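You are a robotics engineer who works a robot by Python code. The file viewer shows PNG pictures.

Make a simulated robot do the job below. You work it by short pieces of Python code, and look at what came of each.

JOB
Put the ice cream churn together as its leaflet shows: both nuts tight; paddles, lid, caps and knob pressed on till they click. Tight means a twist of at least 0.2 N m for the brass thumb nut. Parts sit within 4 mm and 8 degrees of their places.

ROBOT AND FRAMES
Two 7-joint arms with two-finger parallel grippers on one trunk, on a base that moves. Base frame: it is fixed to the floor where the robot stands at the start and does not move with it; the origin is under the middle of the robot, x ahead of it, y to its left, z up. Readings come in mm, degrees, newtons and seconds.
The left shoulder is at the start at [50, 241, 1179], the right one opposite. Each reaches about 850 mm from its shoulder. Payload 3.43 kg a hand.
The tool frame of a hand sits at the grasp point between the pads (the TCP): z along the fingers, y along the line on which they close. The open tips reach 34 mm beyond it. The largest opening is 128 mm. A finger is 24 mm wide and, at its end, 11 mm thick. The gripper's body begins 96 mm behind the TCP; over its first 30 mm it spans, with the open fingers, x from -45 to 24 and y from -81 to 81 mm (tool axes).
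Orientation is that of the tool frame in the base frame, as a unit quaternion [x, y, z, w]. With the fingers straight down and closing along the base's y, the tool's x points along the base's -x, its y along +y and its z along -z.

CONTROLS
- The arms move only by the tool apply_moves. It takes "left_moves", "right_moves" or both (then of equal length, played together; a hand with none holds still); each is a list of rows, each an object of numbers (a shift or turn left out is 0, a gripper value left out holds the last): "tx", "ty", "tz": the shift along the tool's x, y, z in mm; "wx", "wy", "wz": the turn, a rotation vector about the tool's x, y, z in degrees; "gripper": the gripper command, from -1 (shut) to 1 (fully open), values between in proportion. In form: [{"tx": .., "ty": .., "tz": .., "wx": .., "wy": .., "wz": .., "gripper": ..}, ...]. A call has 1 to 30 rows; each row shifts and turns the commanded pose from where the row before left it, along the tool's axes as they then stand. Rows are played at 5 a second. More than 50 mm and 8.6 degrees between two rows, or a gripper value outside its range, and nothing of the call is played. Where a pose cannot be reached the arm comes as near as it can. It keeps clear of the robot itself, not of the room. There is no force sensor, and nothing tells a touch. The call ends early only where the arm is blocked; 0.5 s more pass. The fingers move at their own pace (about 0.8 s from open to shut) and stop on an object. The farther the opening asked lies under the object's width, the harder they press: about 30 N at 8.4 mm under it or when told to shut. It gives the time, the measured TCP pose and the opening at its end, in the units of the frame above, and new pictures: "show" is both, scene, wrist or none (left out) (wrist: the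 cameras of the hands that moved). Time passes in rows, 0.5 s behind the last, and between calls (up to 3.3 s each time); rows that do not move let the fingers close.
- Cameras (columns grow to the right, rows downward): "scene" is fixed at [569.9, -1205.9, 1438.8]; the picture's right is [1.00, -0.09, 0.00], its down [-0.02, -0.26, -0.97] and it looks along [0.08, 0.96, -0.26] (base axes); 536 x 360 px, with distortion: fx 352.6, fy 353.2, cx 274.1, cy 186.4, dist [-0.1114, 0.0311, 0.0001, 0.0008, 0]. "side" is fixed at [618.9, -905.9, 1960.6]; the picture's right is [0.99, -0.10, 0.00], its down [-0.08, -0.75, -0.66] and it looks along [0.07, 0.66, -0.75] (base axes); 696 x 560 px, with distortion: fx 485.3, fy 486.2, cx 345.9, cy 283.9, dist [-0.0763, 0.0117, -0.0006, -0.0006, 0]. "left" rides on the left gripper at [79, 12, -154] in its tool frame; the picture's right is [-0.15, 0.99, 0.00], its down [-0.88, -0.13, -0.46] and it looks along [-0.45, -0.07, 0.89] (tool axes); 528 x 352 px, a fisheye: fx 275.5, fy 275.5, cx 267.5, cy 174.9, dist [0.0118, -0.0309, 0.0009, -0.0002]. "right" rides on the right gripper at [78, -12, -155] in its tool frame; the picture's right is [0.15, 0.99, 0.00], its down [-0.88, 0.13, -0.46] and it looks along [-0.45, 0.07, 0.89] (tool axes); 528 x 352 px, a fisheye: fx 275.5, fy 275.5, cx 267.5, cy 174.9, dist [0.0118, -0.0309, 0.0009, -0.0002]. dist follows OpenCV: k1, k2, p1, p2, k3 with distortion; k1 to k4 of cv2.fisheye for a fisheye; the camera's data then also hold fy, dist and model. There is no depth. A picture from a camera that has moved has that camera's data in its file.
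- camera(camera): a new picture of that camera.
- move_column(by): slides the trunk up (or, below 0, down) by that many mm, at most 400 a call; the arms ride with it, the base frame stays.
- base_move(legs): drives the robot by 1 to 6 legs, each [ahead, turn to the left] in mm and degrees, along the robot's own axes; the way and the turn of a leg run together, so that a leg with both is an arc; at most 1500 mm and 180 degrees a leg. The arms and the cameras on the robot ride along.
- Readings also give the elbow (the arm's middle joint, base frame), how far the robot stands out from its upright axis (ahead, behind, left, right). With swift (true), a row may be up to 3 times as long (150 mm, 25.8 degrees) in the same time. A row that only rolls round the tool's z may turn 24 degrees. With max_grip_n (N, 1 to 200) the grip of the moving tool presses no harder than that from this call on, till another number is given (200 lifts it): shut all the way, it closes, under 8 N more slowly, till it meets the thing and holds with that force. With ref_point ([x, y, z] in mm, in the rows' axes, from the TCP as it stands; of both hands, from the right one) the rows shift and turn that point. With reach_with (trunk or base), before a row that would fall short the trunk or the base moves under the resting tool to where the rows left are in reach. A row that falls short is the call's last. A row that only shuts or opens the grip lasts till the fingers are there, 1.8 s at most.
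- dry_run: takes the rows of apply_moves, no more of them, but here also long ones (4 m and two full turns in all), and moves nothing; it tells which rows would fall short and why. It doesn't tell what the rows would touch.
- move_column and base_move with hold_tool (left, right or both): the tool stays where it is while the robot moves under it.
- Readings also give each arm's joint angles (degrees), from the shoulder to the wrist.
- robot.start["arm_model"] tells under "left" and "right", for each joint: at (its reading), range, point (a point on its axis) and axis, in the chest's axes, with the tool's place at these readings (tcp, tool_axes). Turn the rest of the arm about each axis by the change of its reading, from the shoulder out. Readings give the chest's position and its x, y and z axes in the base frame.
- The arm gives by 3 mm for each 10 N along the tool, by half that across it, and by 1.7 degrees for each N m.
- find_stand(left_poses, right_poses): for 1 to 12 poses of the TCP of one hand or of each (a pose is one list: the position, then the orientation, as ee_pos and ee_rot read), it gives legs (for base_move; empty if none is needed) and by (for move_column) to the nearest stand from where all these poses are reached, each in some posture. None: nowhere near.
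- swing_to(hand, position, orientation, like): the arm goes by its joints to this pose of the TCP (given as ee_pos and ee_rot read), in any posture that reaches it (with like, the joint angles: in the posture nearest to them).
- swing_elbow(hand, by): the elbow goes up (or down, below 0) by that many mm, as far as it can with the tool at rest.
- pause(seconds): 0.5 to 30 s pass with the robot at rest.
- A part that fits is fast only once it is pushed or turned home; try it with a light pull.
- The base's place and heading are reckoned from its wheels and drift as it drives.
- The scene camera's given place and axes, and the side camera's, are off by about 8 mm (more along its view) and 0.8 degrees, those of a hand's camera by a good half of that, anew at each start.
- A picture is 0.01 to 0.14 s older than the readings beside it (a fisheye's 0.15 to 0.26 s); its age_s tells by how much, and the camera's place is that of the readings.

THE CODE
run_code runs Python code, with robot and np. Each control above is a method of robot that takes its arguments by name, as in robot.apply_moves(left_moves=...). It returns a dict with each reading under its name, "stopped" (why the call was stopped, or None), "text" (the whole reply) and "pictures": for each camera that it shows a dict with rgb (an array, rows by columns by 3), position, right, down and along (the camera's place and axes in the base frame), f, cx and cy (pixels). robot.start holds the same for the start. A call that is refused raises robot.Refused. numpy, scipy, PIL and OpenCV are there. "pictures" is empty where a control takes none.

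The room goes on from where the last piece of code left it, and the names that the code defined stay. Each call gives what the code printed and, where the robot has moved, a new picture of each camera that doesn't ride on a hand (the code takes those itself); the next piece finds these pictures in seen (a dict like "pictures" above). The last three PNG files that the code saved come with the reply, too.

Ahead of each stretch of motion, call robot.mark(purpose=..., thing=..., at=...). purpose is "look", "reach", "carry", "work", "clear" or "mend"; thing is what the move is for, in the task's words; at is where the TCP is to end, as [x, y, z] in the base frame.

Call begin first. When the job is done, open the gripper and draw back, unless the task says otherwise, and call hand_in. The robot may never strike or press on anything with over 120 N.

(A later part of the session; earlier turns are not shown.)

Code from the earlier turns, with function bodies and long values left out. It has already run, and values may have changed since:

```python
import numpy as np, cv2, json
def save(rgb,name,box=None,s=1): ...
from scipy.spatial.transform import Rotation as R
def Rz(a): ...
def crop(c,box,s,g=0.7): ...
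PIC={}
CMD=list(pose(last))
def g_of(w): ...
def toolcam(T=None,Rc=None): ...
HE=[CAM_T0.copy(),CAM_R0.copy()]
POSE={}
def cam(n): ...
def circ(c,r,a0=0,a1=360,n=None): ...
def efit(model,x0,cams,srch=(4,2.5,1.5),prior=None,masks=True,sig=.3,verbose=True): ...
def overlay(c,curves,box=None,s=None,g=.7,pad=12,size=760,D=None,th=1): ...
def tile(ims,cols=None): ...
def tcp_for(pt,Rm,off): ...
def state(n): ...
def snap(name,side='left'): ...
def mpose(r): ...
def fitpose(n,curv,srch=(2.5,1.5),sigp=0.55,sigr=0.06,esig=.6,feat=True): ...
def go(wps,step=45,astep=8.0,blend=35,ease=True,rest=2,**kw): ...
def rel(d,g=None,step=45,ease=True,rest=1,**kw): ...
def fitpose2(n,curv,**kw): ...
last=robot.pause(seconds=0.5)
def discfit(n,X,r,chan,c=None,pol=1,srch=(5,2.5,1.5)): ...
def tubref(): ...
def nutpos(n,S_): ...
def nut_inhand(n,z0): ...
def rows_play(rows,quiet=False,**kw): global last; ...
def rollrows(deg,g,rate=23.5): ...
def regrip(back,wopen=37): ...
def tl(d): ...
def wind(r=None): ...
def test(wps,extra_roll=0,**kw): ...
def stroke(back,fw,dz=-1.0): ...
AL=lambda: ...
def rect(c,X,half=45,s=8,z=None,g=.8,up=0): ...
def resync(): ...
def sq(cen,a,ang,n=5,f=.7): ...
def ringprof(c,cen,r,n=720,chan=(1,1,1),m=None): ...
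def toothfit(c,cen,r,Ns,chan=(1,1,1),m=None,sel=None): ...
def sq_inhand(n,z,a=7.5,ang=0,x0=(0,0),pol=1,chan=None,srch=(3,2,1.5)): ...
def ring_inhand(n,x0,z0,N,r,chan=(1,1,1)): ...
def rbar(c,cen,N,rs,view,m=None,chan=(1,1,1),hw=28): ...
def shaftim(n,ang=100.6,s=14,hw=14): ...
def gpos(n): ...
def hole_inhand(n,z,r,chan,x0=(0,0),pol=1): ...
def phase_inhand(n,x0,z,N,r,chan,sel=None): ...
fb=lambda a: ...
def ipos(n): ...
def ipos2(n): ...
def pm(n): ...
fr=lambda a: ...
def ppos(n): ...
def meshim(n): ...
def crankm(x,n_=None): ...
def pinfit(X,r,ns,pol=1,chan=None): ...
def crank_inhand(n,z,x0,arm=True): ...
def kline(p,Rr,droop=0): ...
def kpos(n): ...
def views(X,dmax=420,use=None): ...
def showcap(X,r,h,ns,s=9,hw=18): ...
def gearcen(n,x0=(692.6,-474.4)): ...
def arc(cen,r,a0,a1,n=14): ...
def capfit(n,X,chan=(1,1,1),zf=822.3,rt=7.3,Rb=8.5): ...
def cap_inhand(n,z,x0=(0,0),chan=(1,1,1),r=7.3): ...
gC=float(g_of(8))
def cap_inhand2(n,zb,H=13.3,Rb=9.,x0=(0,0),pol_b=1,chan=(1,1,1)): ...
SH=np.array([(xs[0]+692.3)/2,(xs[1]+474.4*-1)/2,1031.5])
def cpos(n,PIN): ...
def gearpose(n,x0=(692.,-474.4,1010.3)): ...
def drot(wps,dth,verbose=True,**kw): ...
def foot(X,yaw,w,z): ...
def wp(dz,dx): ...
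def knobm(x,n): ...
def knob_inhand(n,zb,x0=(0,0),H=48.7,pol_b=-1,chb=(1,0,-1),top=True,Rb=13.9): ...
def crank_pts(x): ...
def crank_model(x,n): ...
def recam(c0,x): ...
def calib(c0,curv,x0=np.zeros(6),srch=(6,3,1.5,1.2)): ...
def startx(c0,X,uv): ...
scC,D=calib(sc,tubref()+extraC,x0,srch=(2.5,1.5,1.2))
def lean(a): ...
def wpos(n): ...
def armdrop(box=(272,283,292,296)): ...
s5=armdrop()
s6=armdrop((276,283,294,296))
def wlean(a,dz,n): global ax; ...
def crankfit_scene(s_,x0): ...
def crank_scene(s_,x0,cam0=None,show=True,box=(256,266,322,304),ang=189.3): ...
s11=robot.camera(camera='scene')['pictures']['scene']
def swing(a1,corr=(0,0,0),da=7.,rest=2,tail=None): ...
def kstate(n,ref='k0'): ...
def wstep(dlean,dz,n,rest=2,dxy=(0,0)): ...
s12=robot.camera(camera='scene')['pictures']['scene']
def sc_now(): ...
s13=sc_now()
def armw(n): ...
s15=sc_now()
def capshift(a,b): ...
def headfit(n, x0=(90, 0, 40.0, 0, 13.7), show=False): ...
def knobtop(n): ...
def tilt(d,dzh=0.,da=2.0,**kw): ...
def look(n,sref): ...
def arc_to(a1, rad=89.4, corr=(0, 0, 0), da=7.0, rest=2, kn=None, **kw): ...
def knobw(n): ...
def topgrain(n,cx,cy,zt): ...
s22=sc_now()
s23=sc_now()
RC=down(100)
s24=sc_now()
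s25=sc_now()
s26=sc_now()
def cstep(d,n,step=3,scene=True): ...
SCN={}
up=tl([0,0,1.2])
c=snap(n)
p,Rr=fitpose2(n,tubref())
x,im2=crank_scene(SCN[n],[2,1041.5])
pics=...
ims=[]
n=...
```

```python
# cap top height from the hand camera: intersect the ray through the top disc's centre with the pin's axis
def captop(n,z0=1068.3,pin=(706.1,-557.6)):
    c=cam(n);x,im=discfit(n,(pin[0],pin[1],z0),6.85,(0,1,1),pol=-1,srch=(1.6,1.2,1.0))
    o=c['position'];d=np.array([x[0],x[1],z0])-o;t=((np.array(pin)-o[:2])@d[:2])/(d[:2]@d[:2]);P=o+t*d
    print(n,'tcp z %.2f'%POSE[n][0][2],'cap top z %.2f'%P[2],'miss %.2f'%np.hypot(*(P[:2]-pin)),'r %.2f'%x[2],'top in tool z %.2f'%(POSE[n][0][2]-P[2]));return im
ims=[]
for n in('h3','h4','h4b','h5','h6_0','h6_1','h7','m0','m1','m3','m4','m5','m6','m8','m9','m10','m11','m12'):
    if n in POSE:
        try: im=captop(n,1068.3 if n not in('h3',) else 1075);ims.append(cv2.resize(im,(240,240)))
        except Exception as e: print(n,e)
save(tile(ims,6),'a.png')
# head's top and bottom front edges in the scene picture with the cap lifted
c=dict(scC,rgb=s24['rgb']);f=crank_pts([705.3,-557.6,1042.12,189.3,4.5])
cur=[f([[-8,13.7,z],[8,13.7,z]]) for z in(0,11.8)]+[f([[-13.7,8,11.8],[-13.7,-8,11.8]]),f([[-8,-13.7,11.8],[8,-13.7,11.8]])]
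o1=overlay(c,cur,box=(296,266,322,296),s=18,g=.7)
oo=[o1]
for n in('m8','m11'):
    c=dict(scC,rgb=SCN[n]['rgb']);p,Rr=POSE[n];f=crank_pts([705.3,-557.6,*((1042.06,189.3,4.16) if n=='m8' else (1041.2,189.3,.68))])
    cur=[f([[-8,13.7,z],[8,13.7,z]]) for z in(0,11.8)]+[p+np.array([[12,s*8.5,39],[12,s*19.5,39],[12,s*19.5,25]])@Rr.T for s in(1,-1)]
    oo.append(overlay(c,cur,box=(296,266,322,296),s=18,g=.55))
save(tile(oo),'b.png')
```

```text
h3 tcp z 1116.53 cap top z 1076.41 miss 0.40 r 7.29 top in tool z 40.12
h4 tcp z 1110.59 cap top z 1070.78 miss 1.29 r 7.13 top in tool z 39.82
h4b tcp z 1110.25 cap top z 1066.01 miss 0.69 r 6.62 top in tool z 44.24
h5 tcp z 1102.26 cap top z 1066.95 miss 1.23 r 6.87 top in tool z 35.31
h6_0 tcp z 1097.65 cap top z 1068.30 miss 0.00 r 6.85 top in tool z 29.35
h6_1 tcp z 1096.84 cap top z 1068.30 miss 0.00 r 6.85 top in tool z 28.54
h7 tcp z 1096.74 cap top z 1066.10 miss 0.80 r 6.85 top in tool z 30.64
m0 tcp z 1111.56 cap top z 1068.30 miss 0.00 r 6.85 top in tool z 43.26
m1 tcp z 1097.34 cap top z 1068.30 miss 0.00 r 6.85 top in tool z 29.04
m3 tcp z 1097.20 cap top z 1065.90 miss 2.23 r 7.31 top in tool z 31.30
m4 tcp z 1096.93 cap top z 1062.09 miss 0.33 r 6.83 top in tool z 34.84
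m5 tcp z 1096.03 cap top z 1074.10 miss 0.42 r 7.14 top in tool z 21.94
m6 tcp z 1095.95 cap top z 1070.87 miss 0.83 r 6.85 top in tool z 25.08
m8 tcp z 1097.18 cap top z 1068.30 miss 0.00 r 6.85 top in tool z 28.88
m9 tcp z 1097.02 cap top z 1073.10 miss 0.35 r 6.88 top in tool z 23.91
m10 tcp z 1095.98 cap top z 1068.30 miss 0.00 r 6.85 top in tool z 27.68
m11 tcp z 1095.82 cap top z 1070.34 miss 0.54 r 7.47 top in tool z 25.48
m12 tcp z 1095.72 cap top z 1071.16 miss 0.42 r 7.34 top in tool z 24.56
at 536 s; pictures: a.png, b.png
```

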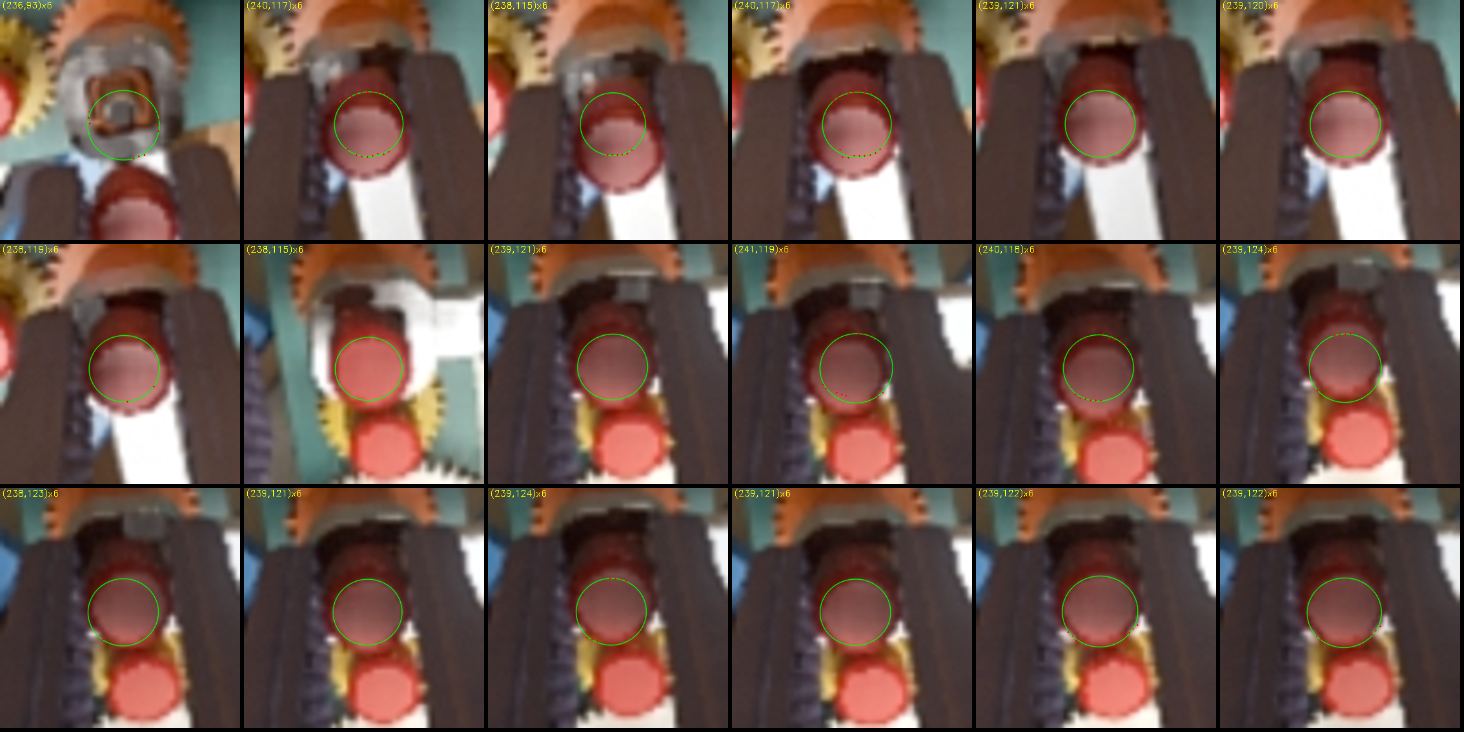

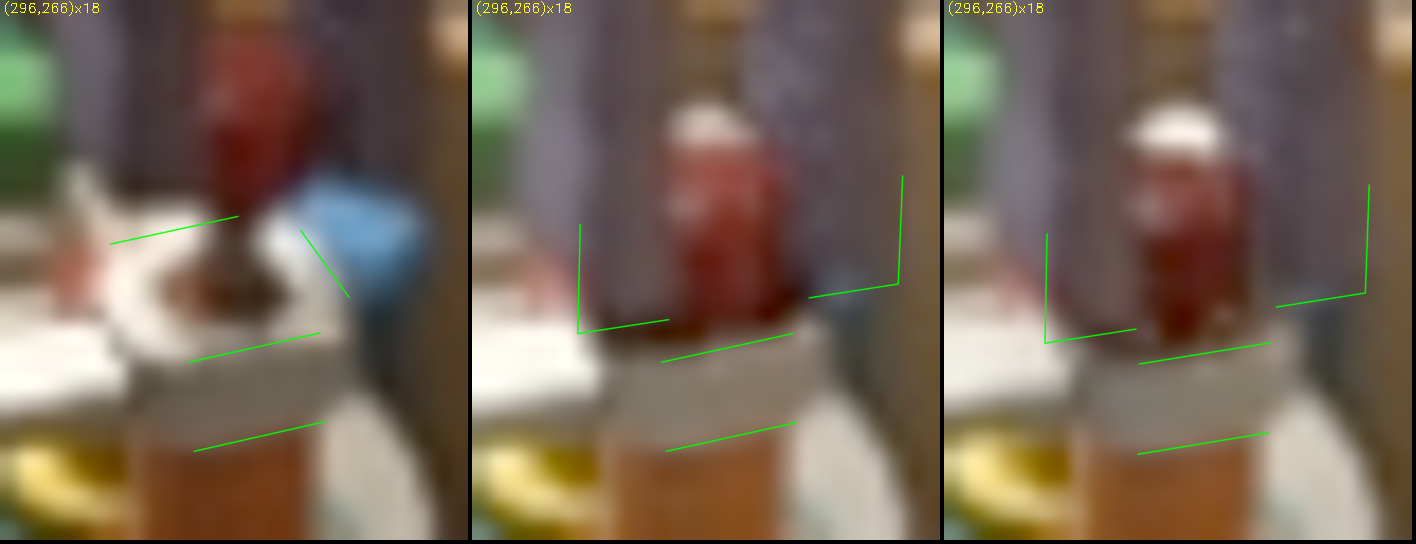

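```python
np.set_printoptions(linewidth=200)
for n,s in pics+[('s5',s5),('s12',s12),('s13',s13),('s15',s15),('s25',s25),('s26',s26)]:
    a=s['rgb'][270:282,308:311].astype(float).mean(1)
    print('%4s'%n,'G',np.round(a[:,1]).astype(int),' R-G',np.round(a[:,0]-a[:,1]).astype(int))
for n in [k for k in POSE if k[0] in 'efh' and k[1].isdigit()]:
    print(n,POSE[n][0],'w',PIC[n]['w'])
for n in('h6_0','h6_1','h7','m1','m8','m11','m0'):
    z=28.9 if n!='m0' else 43
    x,im=cap_inhand(n,z,x0=(-.8,-.1),chan=(0,1,1),r=7);p,Rr=POSE[n];print(n,x,'world',p+Rr@[x[0],x[1],z])
```

```text
s6 G [ 28  50 155 228 110  44  42  40  26   9   6   8]  R-G [ 15  13  17  26  71 103 113 102  81  62  50  45]
 s11 G [ 28  42 115 132  64  41  45  43  18  11  11  10]  R-G [ 17  20  32  59  92 109 107  90  72  60  54  51]
 s22 G [ 28  55 156 183  79  34  37  32  16  12  10  10]  R-G [ 17  17  26  53  90 118 120 105  84  67  57  51]
 s23 G [ 27  52 148 174  75  34  37  32  17  13  12  11]  R-G [ 15  17  27  55  94 121 123 106  85  68  59  54]
  m8 G [ 30  44 111 117  51  32  34  31  18  11   7   8]  R-G [17 18 24 38 55 65 63 56 51 46 42 38]
  m9 G [ 31  44 113 120  55  34  38  34  16   9   8   8]  R-G [18 18 23 38 57 68 65 54 43 37 34 32]
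 m10 G [ 28  48 148 221  98  31  30  28  19   6   5   5]  R-G [17 15 15 19 32 45 51 46 39 33 30 29]
 m11 G [ 31  50 148 219  97  31  30  27  18   6   5   6]  R-G [16 15 15 18 30 43 49 46 40 34 31 29]
 m12 G [ 31  48 144 216  97  31  30  27  18   7   5   7]  R-G [15 14 14 19 31 44 50 46 38 32 28 26]
 m13 G [37 33 32 30 29 31 25 17  9  9 11 13]  R-G [22 29 44 58 63 62 58 53 49 46 44 38]
  s5 G [ 29  55 168 243 116  38  33  32  21  10   7   9]  R-G [15 11 12 12 54 82 94 88 71 56 48 43]
 s12 G [ 30  56 154 178  80  42  47  42  17  10  10   9]  R-G [ 17  18  32  65 109 137 136 113  86  68  60  57]
 s13 G [ 30  55 154 178  79  41  45  41  17  11  10  11]  R-G [ 17  18  32  66 112 141 139 115  88  70  60  57]
 s15 G [ 30  44 123 146  74  46  49  42  17  13  12  12]  R-G [ 20  23  38  73 115 140 139 118  93  73  63  58]
 s25 G [ 28  48 146 219  98  32  30  28  18   6   5   5]  R-G [17 15 14 19 31 44 50 47 39 32 29 28]
 s26 G [31 40 93 56 30 28 29 14  7  5  5  6]  R-G [17 19 26 37 45 47 42 38 35 33 32 30]
e3 [ 675.67 -471.48 1084.32] w 17.1
e4 [ 692.58 -473.54 1076.54] w 17.1
e5 [ 692.98 -475.02 1069.18] w 17.1
e6 [ 692.09 -474.9  1065.88] w 17.1
e7 [ 692.23 -475.01 1064.88] w 17.1
e8 [ 692.24 -475.17 1064.72] w 17.1
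e9 [ 692.16 -474.26 1067.05] w 17.1
e10 [ 692.42 -474.53 1070.67] w 17.1
e11 [ 692.47 -474.31 1065.15] w 17.1
f3 [ 688.4  -500.19 1092.12] w 16.8
f4 [ 701.87 -523.21 1075.86] w 16.8
f5 [ 699.43 -524.39 1075.14] w 16.8
f6 [ 700.31 -523.67 1068.75] w 16.8
f7 [ 700.37 -523.81 1064.19] w 16.8
f8 [ 700.17 -523.36 1062.94] w 16.8
f9 [ 700.15 -523.31 1066.67] w 16.8
f10 [ 700.07 -524.15 1076.06] w 16.8
f11 [ 700.13 -524.11 1067.7 ] w 16.8
f12_0 [ 699.91 -524.21 1064.16] w 16.8
f12_1 [ 700.18 -523.7  1063.14] w 16.8
f12_2 [ 700.21 -523.59 1063.  ] w 16.8
f12_3 [ 700.18 -523.49 1062.98] w 17.1
f13 [ 700.42 -524.04 1062.31] w 16.6
h3 [ 688.6  -559.46 1116.53] w 17.0
h4 [ 707.97 -558.15 1110.59] w 17.0
h4b [ 706.95 -558.05 1110.25] w 17.0
h5 [ 706.26 -558.09 1102.26] w 17.0
h6_0 [ 706.55 -557.89 1097.65] w 17.0
h6_1 [ 705.9  -557.46 1096.84] w 17.0
h7 [ 706.02 -557.77 1096.74] w 17.0
h6_0 [-0.67 -0.09  6.71] world [ 705.88 -557.93 1068.75]
h6_1 [-0.65 -0.11  6.7 ] world [ 705.32 -557.66 1067.94]
h7 [-0.63 -0.11  6.7 ] world [ 705.36 -557.79 1067.84]
m1 [-0.9  -0.12  6.84] world [ 705.83 -557.3  1068.44]
m8 [-0.94 -0.13  6.78] world [ 706.03 -557.43 1068.28]
m11 [-0.9  -0.13  6.75] world [ 705.52 -557.23 1066.91]
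m0 [-1.17 -0.97  6.88] world [ 705.7  -557.5  1068.56]
at 536 s; pictures: none, as the robot has not moved
```

```python
robot.mark(purpose='mend',thing='red cap: lift it clear and press it home again',at=[706,-558,1099])
rows_play([dict(gripper=g_of(24),**tl([-.3,.2,1.2])),dict(),dict()],max_grip_n=200)
n='m14';c=snap(n);p,Rr=fitpose2(n,tubref());SCN[n]=sc_now();crank_scene(SCN[n],[4,1041.5]);print('true',p)
print('blob',np.round(SCN[n]['rgb'][270:282,308:311].astype(float).mean(1)[:,1]))
rows_play([dict(gripper=gC)])
def cstep(d,n,step=3,scene=True,rest=2):
    rel(d,step=step,rest=rest,quiet=True);c=snap(n);p,Rr=fitpose2(n,tubref());x,im=cap_inhand(n,32.,x0=(-.7,-.1),chan=(0,1,1),r=7)
    print('   true',p,'true-cmd',p-CMD[0],'reading err',mpose(last)[0]-CMD[0],'force %.1f'%(((p-CMD[0])[2]+.2)/.3),'cap in hand',x,'w',c['w'])
    if scene: SCN[n]=sc_now();crank_scene(SCN[n],[2.5,1041.5]);print('   blob',np.round(SCN[n]['rgb'][270:282,308:311].astype(float).mean(1)[:,1]))
    return p
z0=p[2]
p=cstep([0,0,14],'m15',step=6)
save(tile([crop(PIC['m14'],(220,100,320,190),5),crop(PIC['m15'],(220,100,320,190),5)]),'a.png')
```

```text
t 536.2  tcp [ 706.61 -557.6  1101.  ] err [1.94 0.55 0.49] rot [ 0.18 -0.15 -0.16] w 24.2 yaw 99.8 q [114, -7, -102, 50, -62, 95, 8] elb [674, -256, 1305]
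m14 pose fix [-0.85 -0.34  0.16 -0.01 -0.02 -0.07] n 124 med px 0.17
tilt, head z [   4.88 1042.22] arm top at pin [ 616.25 -572.18 1041.14]
true [ 705.27 -557.98 1100.89]
blob [ 33.  45. 118. 135.  58.  34.  36.  27.  13.  11.   9.  10.]
t 536.8  tcp [ 706.61 -557.6  1101.  ] err [1.94 0.55 0.49] rot [ 0.18 -0.15 -0.16] w 16.6 yaw 99.8 q [114, -7, -102, 50, -62, 95, 8] elb [674, -256, 1305]
m15 pose fix [-0.54 -0.35 -0.18 -0.01 -0.02 -0.09] n 134 med px 0.11
   true [ 705.15 -558.69 1114.  ] true-cmd [ 0.49 -0.55 -0.51] reading err [ 1.44 -0.25  0.89] force -1.0 cap in hand [-0.9  -0.07  6.83] w 16.6
tilt, head z [   4.78 1042.02] arm top at pin [ 616.25 -572.18 1041.1 ]
   blob [29. 24. 13. 10. 11. 12. 13. 25. 54. 62. 44. 29.]
at 538 s; pictures: scene, side, a.png
```

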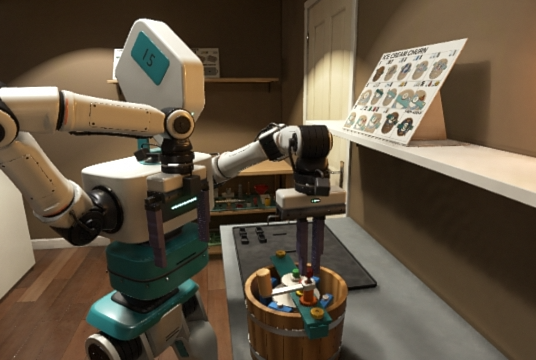

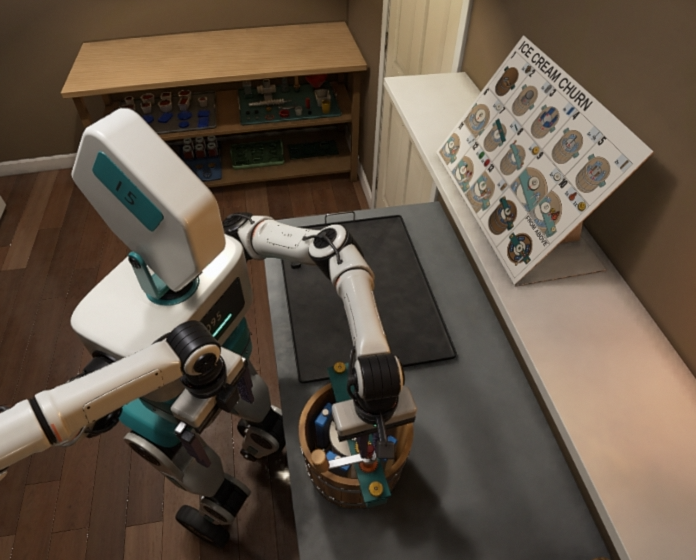

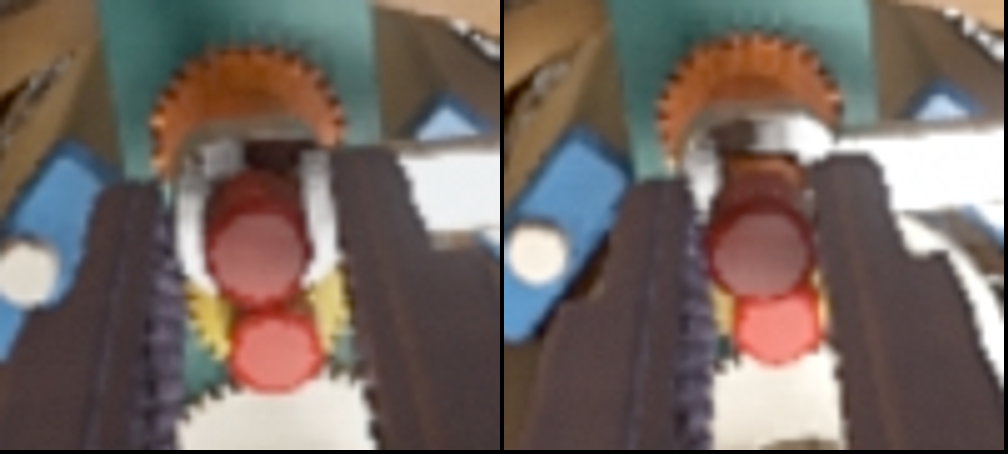

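```python
robot.mark(purpose='work',thing='red cap: press it onto the pinion pin till it clicks',at=[706,-558,1099.6])
go([(CMD[0]+[.6,.4,-2],RC),(CMD[0]+[.6,.4,-16.5],RC)],step=5,blend=2,rest=1,quiet=True)
p=cstep([0,0,0.01],'m16',rest=0)
if p[2]<1102:
    p=cstep([0,0,-6.5],'m17')
    p=cstep([0,0,6.0],'m18',step=2.5)
```

```text
m16 pose fix [-0.46 -0.32 -0.31 -0.   -0.01 -0.06] n 125 med px 0.12
   true [ 705.67 -557.83 1100.42] true-cmd [ 0.4  -0.09  2.4 ] reading err [0.65 0.35 2.18] force 8.7 cap in hand [-1.   -0.11  6.9 ] w 16.6
tilt, head z [   4.17 1042.06] arm top at pin [ 616.24 -572.18 1042.11]
   blob [ 32.  43. 108. 114.  52.  33.  36.  31.  15.  12.   9.   9.]
m17 pose fix [-0.95  0.21  0.06 -0.02 -0.01 -0.03] n 128 med px 0.14
   true [ 705.3  -557.76 1099.42] true-cmd [ 0.03 -0.01  7.89] reading err [1.45 0.45 7.98] force 27.0 cap in hand [-0.97 -0.09  6.88] w 16.6
tilt, head z [   0.89 1041.33] arm top at pin [ 616.39 -572.16 1046.52]
   blob [ 30.  48. 147. 216.  85.  27.  29.  27.  19.  11.   8.   9.]
m18 pose fix [-0.77  0.04 -0.26 -0.01 -0.02 -0.02] n 128 med px 0.13
   true [ 705.37 -557.84 1099.36] true-cmd [ 0.1  -0.1   1.84] reading err [1.55 0.35 1.98] force 6.8 cap in hand [-0.96 -0.12  6.87] w 16.6
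tilt, head z [   0.76 1041.24] arm top at pin [ 616.4  -572.16 1046.64]
   blob [ 28.  49. 147. 218.  98.  31.  30.  26.  19.   9.   7.   8.]
at 543 s; pictures: scene, side
```

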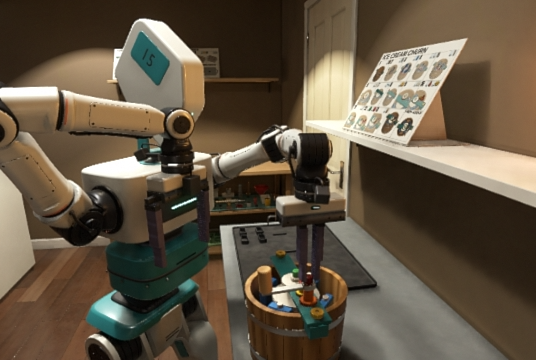

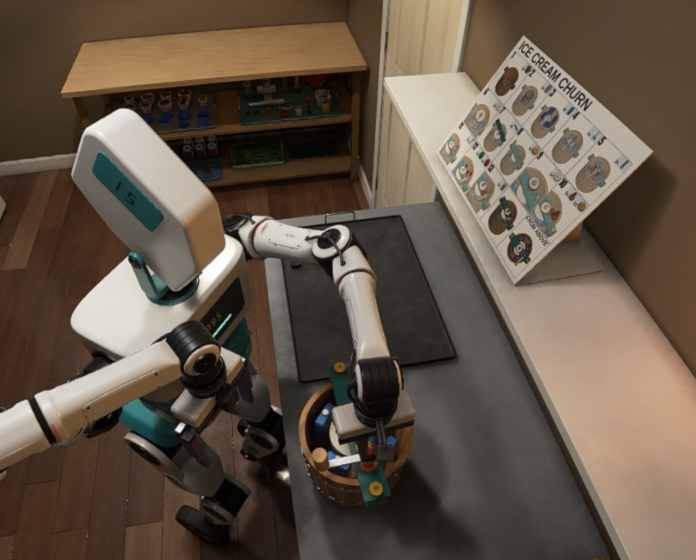

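```python
robot.mark(purpose='clear',thing='red cap: let go',at=[706,-558,1099])
rows_play([dict(gripper=g_of(30)),dict(),dict()])
n='m19';c=snap(n);p,Rr=fitpose2(n,tubref());SCN[n]=sc_now();x,im=crank_scene(SCN[n],[2.5,1041.5]);print('true',p,p-CMD[0])
print('blob',np.round(SCN[n]['rgb'][270:282,308:311].astype(float).mean(1)[:,1]))
save(im,'c.png')
save(tile([crop(PIC['m14'],(220,100,320,190),5),crop(PIC['m19'],(220,100,320,190),5)]),'a.png')
```

```text
t 543.7  tcp [ 706.12 -555.89 1098.2 ] err [0.85 1.85 0.68] rot [-0.07 -0.09 -0.16] w 30.8 yaw 99.8 q [114, -6, -102, 52, -63, 94, 8] elb [683, -258, 1302]
m19 pose fix [-0.   -0.61 -0.91 -0.01 -0.02 -0.07] n 122 med px 0.17
tilt, head z [   0.48 1041.22] arm top at pin [ 616.43 -572.15 1047.06]
true [ 705.85 -556.71 1097.  ] [ 0.58  1.04 -0.52]
blob [ 30.  51. 154. 230. 104.  35.  36.  39.  25.  10.   8.   9.]
at 544 s; pictures: scene, side, c.png, a.png
```

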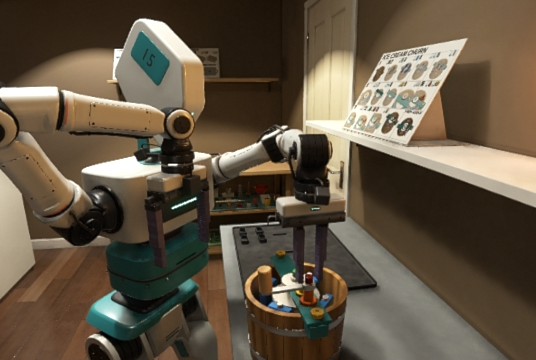

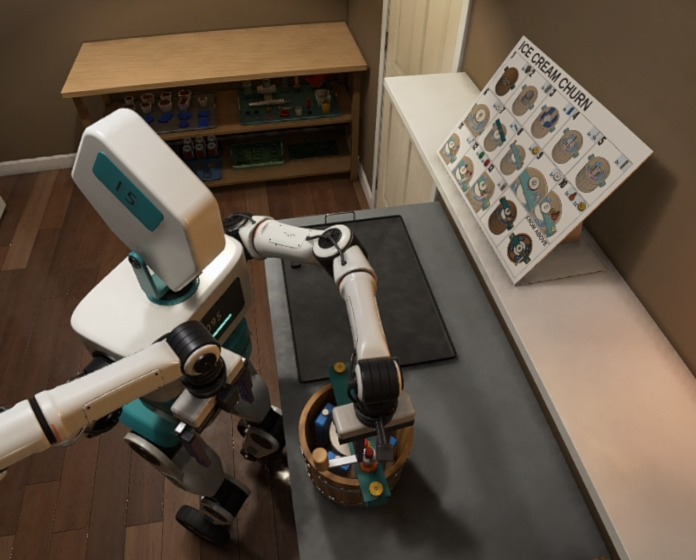

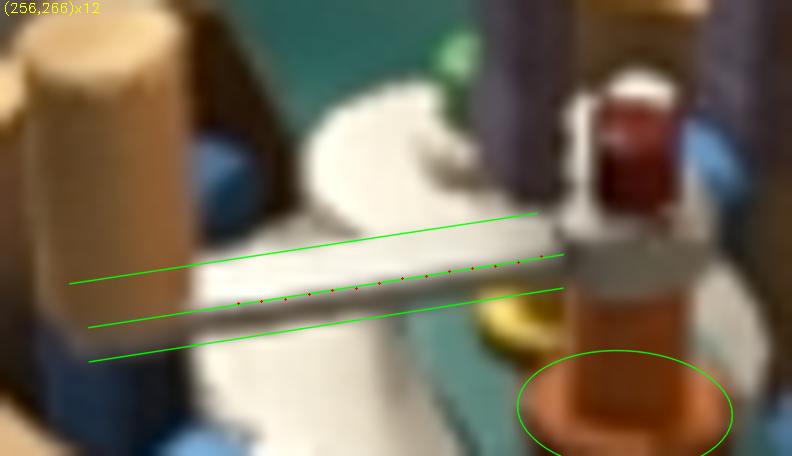

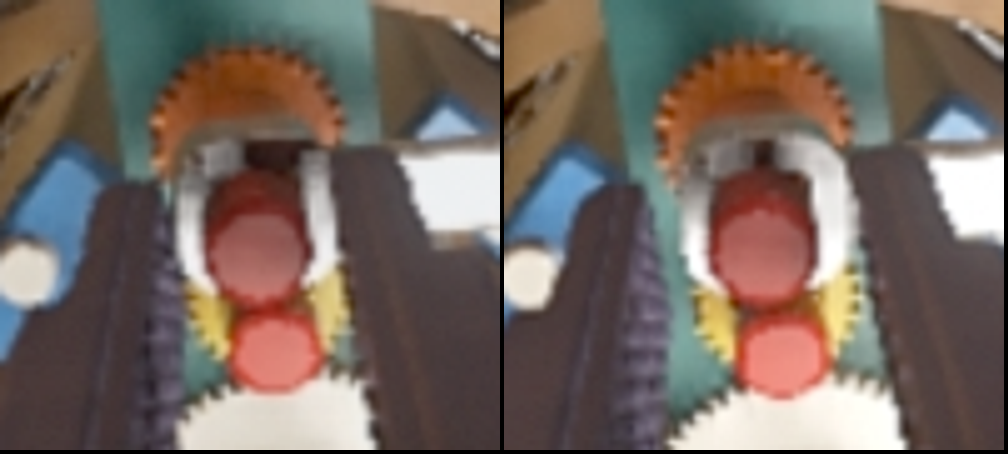

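```python
last=robot.pause(seconds=4)
n='m20';c=snap(n);p,Rr=fitpose2(n,tubref());SCN[n]=sc_now();x,im=crank_scene(SCN[n],[2.5,1041.5])
print('blob',np.round(SCN[n]['rgb'][270:282,308:311].astype(float).mean(1)[:,1]))
for k in('m14','m19','m20'):
    p,Rr=POSE[k];z=p[2]-1068.;x,_=cap_inhand(k,z,x0=(-.5,-.1),chan=(0,1,1),r=7);print(k,x,p+Rr@[x[0],x[1],z])
ims=[]
for n,s in [('s5',s5),('s6',s6),('s23',s23),('m14',SCN['m14']),('m19',SCN['m19']),('m20',SCN['m20'])]:
    im=crop(s,(299,266,320,296),11,g=.6);cv2.putText(im,n,(3,14),0,.5,(255,255,0),1);cv2.line(im,(115,0),(115,50),(0,255,0),1);ims.append(im)
save(tile(ims,6),'a.png')
save(tile([crop(PIC[k],(200,90,330,220),3.5) for k in('h6_0','h6_1','h7','w0','w1','w2')],3),'b.png')
```

```text
m20 pose fix [-0.   -0.6  -0.7  -0.01 -0.02 -0.07] n 122 med px 0.15
tilt, head z [   0.45 1041.17] arm top at pin [ 616.44 -572.15 1047.07]
blob [ 30.  51. 154. 229. 102.  35.  35.  38.  25.   9.   8.   9.]
m14 [-1.27 -0.01  6.85] [ 705.15 -556.65 1068.  ]
m19 [0.6  0.25 6.85] [ 705.76 -557.41 1068.  ]
m20 [0.59 0.36 6.83] [ 705.68 -557.46 1068.  ]
at 548 s; pictures: scene, side, a.png, b.png
```

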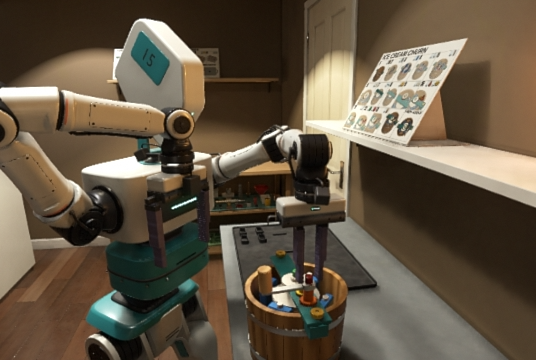

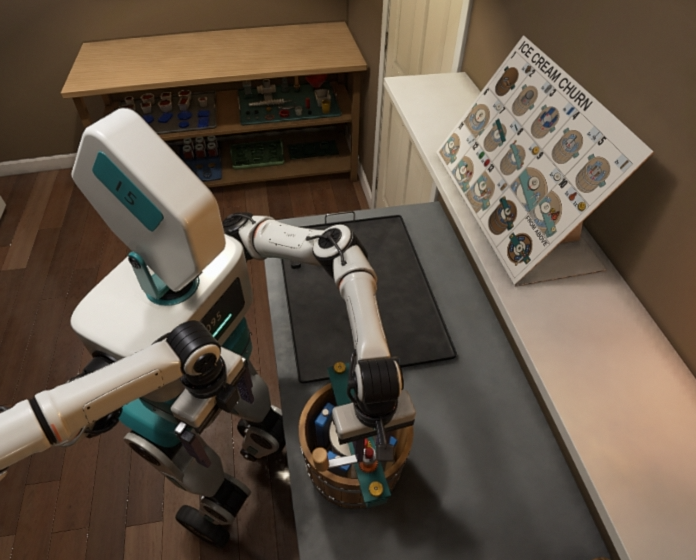

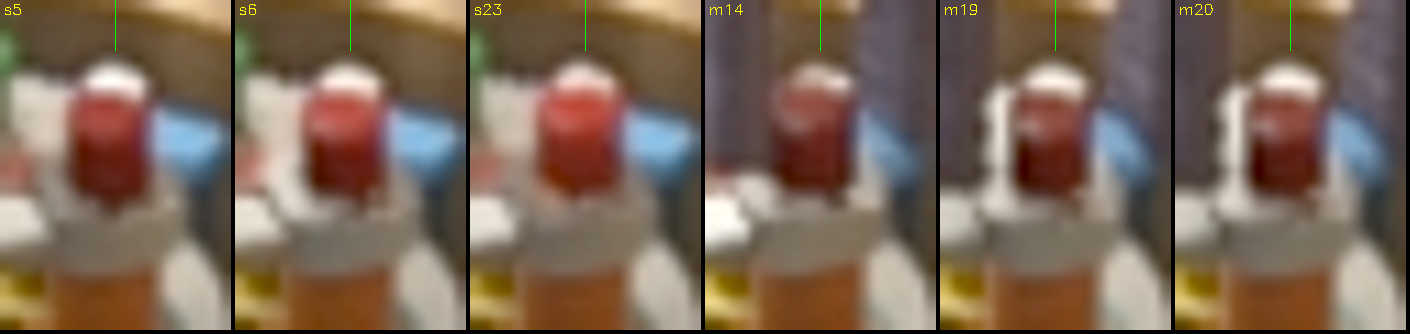

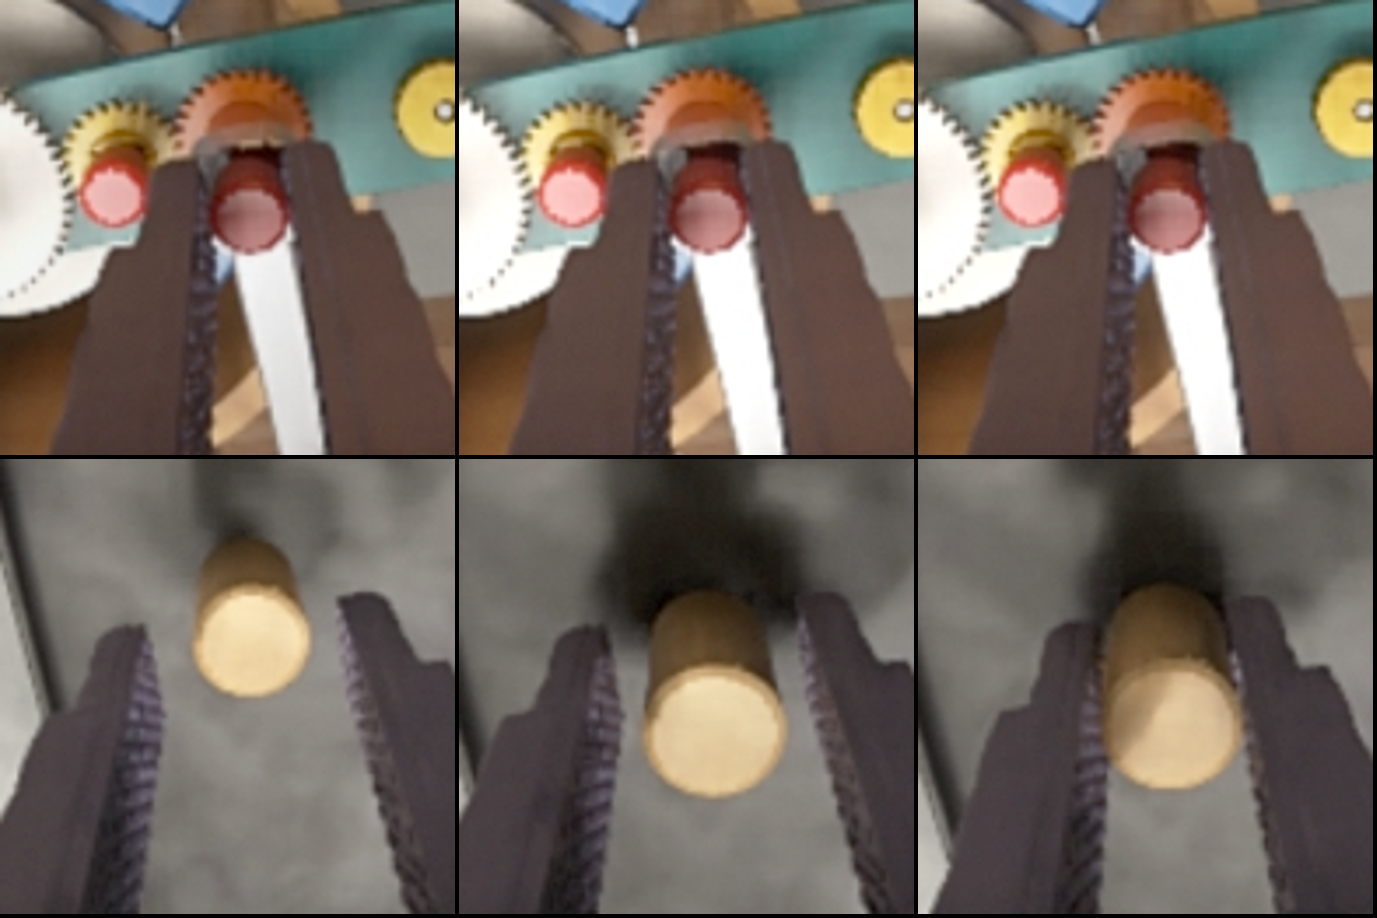

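```python
save(tile([crop(PIC[k],(190,70,350,220),3) for k in('e8','e9','e10','e11')],2),'a.png')
for k in('e8','e9','e10','e11','m0','m20','k19','k0'):
    try: print(k,POSE[k][0],gearpose(k))
    except Exception as e: print(k,'err',e)
print(SH,gC)
```

```text
e8 [ 692.24 -475.17 1064.72] (array([  73.78,  692.3 , -474.4 ,   -3.36]), np.float64(34.12558968777761), np.float64(34.318963915828384))
e9 [ 692.16 -474.26 1067.05] (array([  64.32,  691.5 , -473.6 ,   -2.93]), np.float64(34.251139230592784), np.float64(34.47028345748472))
e10 [ 692.42 -474.53 1070.67] (array([  61.33,  690.6 , -473.6 ,   -2.93]), np.float64(34.84332846532024), np.float64(34.99873471367359))
e11 [ 692.47 -474.31 1065.15] (array([  68.93,  692.4 , -473.7 ,   -2.94]), np.float64(34.12627150222788), np.float64(34.41060959494171))
m0 [ 705.02 -559.02 1111.56] (array([  47.93,  692.3 , -472.8 ,    3.3 ]), np.float64(33.425074785406494), np.float64(34.31278409782626))
m20 [ 705.89 -556.74 1097.12] (array([  61.06,  692.4 , -473.1 ,    3.45]), np.float64(nan), np.float64(34.0021004859316))
k19 [ 633.57 -505.51 1104.41] (array([  59.36,  692.9 , -472.9 ,    3.22]), np.float64(nan), np.float64(34.305316401376054))
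k0 [ 618.17 -572.05 1102.8 ] (array([  74.03,  692.7 , -472.9 ,    3.46]), np.float64(33.97576891133435), np.float64(34.394750693228055))
[ 469.45  -62.41 1180.4 ] -0.875
at 548 s; pictures: a.png
```

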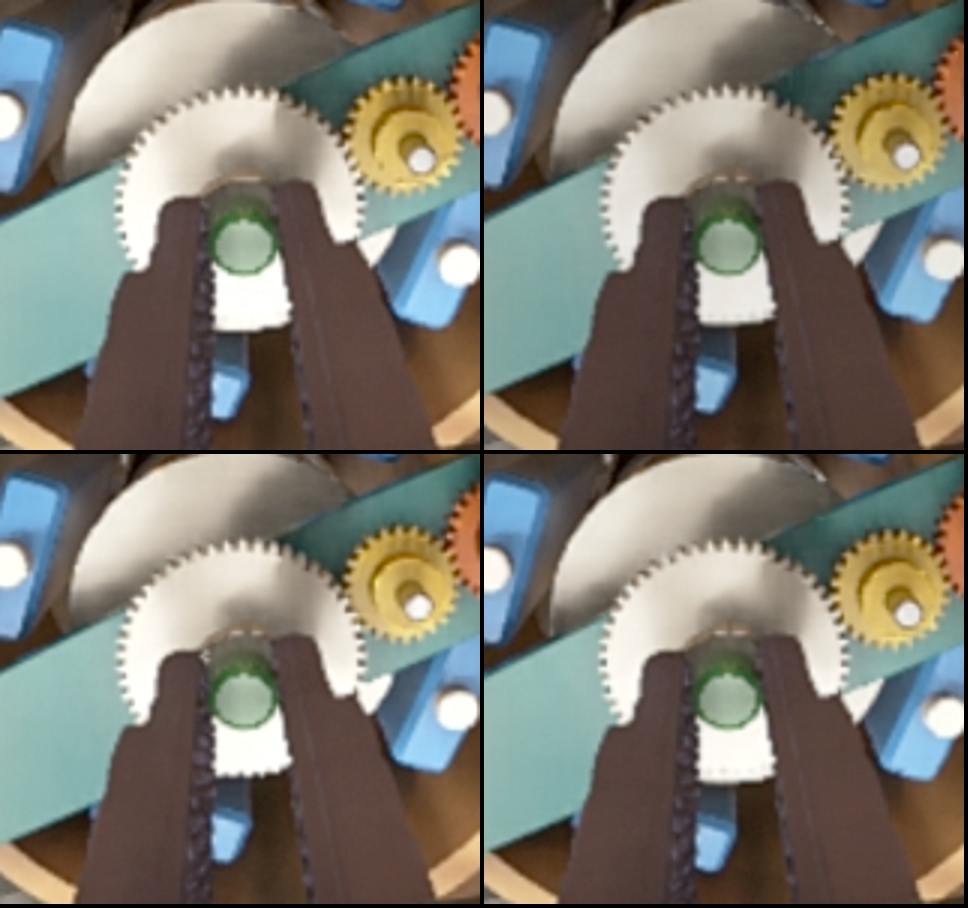

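```python
GC=np.array([692.3,-474.0,1022.4]);offG=np.array([-.6,-.1,44.])
tg=tcp_for(GC,RC,offG)-[.8,0,0]
robot.mark(purpose='reach',thing='green cap: check it with a light pull',at=[round(v) for v in tg])
go([(np.array([699.,-520,1101]),RC,g_of(34)),(tg+[0,0,24],RC),(tg+[0,0,13],RC)],step=25,blend=12)
c=state('n0');p,Rr=fitpose2('n0',tubref());print('true',p,'true-cmd',p-CMD[0])
z=p[2]-1036.1
x,im=cap_inhand('n0',z,x0=(-.6,-.1),chan=(1,0,1),r=7);print(x,p+Rr@[x[0],x[1],z]);print(gearpose('n0'))
save(tile([crop(PIC['n0'],(170,50,370,230),3),im]),'a.png')
```

```text
t 549.4  tcp [ 692.74 -474.42 1079.6 ] err [1.23 0.18 0.2 ] rot [-0.07 -0.09  0.01] w 33.5 yaw 100.0 q [117, 12, -102, 82, -64, 88, 20] elb [726, -171, 1315]
n0 pose [ 692.62 -474.46 1079.19] err [ 1.11  0.15 -0.21] rot [-0.09 -0.08  0.01] w 33.5
n0 pose fix [  3.29 -49.71 -17.35  37.46   0.01   6.98] n 88 med px 0.97
true [ 695.91 -524.17 1061.85] true-cmd [  4.4  -49.56 -17.55]
[ 0.4  -1.49  6.74] [ 696.5  -508.51 1041.36]
(array([   4.06,  690.7 , -472.9 ,    1.09]), np.float64(nan), np.float64(33.952583523074104))
at 549 s; pictures: scene, side, a.png
```

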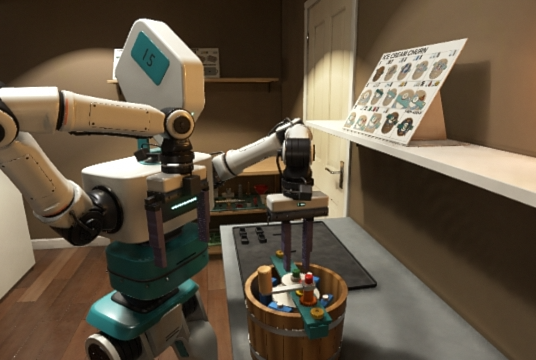

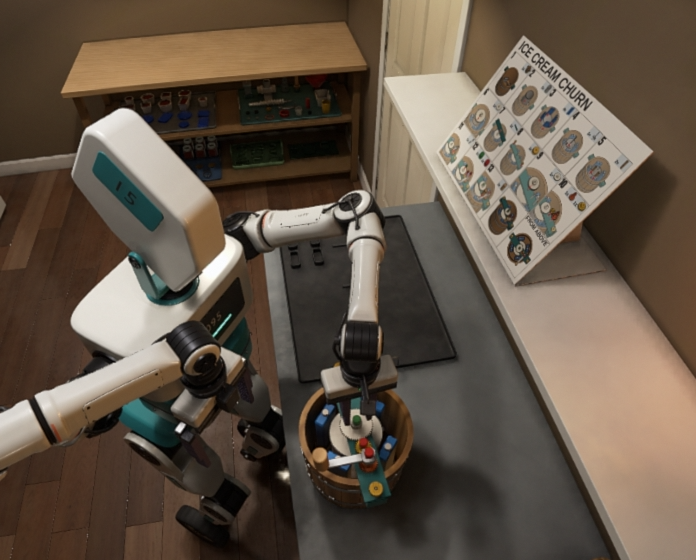

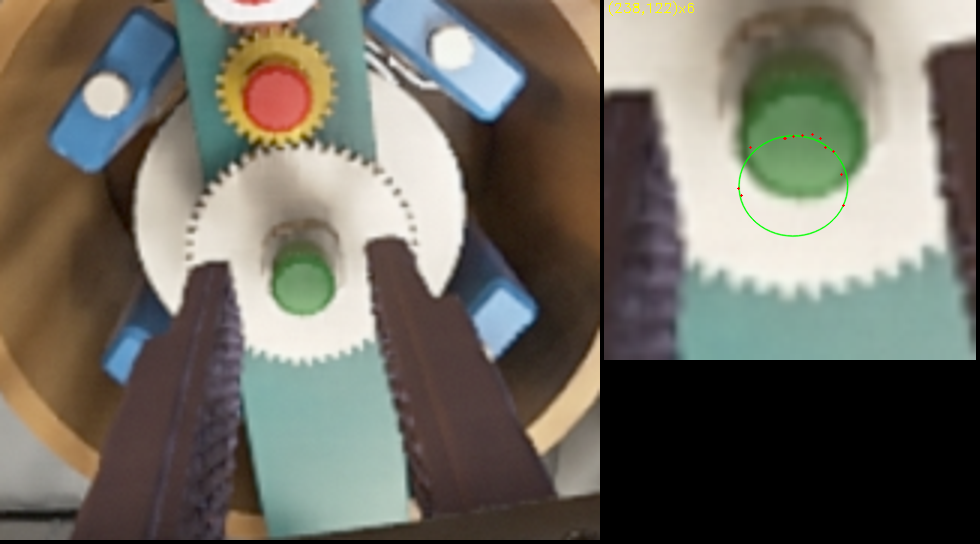

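```python
p,Rr=fitpose('n0',tubref(),srch=(6,3,1.5),sigp=3,feat=False);print('true',p,'true-cmd',p-CMD[0])
z=p[2]-1036.1
x,im=cap_inhand('n0',z,x0=(-.6,-.1),chan=(1,0,1),r=7)
tc=toolcam(*HE);tc['rgb']=PIC['n0']['rgb']
x2=efit(lambda x,n_:[(arc((x[0],x[1],z+1.5),x[2],90,270),dict(pol=1,chan=(1,0,1)))],[-.6,-.1,8.9],{'t':tc},srch=(4,2,1.2),prior=[5,5,.3],masks=False)
print(x,p+Rr@[x[0],x[1],z],x2,p+Rr@[x2[0],x2[1],z+1.5]);print(gearpose('n0'))
save(tile([im,overlay(tc,[circ((x2[0],x2[1],z+1.5),x2[2])],pad=22,size=420,g=.8,D=efit.D['t'])]),'a.png')
```

```text
n0 pose fix [-0.09 -0.23  0.53  0.   -0.06 -0.08] n 139 med px 0.13
true [ 692.53 -474.68 1079.73] true-cmd [ 1.02 -0.07  0.33]
fit [-1.02 -0.19  8.88] +- [0.22 0.1  0.14] n 17 med px 0.08
[-0.74 -0.28  6.76] [ 692.78 -473.97 1036.1 ] [-1.02 -0.19  8.88] [ 692.65 -473.71 1034.6 ]
(array([  74.84,  692.4 , -473.1 ,    3.37]), np.float64(34.10273522915345), np.float64(34.32018962482136))
at 549 s; pictures: a.png
```

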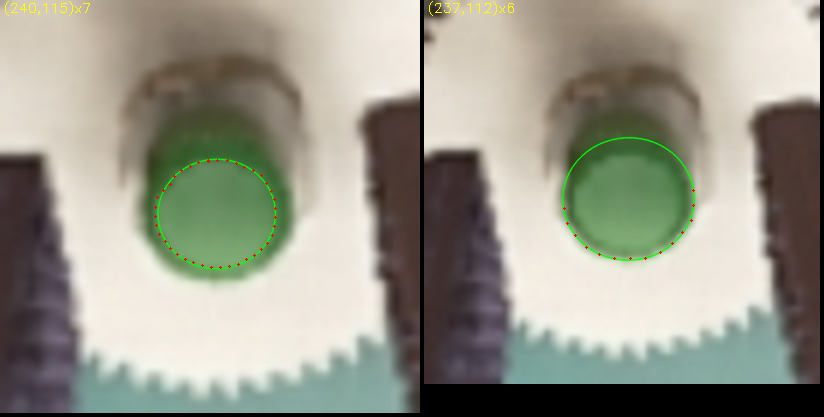

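```python
go([(CMD[0]+[.15,.1,-13.3],RC,g_of(26))],step=7,rest=1,quiet=True)
rows_play([dict(gripper=gC)])
def gstate(n):
    c=snap(n);p,Rr=fitpose(n,tubref(),srch=(6,3,1.5),sigp=3,feat=False);x,im=cap_inhand(n,30.3,x0=(-.7,-.1),chan=(1,0,1),r=7)
    SCN[n]=sc_now();print('   true',p,'true-cmd',p-CMD[0],'cap in hand',x,'gear',gearpose(n));return p
gstate('gq1')
robot.mark(purpose='work',thing='green cap: light pull to check the click',at=[692,-474,1070])
rel([0,0,4.5],step=1.5,rest=2,quiet=True)
gstate('gq2')
save(tile([crop(PIC[k],(190,70,350,220),3.5) for k in('gq1','gq2')]),'a.png')
save(tile([crop(SCN[k],(276,255,326,300),10) for k in('gq1','gq2')]),'b.png')
```

```text
t 551.5  tcp [ 692.84 -474.42 1066.  ] err [ 1.18  0.08 -0.1 ] rot [-0.07 -0.09  0.01] w 16.5 yaw 100.0 q [116, 11, -103, 83, -64, 86, 20] elb [727, -176, 1312]
gq1 pose fix [-0.16 -0.6  -0.19 -0.   -0.05 -0.09] n 130 med px 0.10
   true [ 692.93 -474.87 1065.93] true-cmd [ 1.27 -0.36 -0.17] cap in hand [-1.38 -0.06  6.75] gear (array([  65.84,  693.2 , -472.9 ,    3.34]), np.float64(33.675221564834715), np.float64(34.45357969137365))
gq2 pose fix [-0.97 -0.09 -0.72 -0.   -0.03 -0.04] n 132 med px 0.12
   true [ 692.5  -474.64 1070.18] true-cmd [ 0.85 -0.13 -0.42] cap in hand [-1.36 -0.12  6.73] gear (array([  66.69,  692.5 , -472.4 ,    2.85]), np.float64(34.35125829610489), np.float64(34.428090235126625))
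at 553 s; pictures: scene, side, a.png, b.png
```

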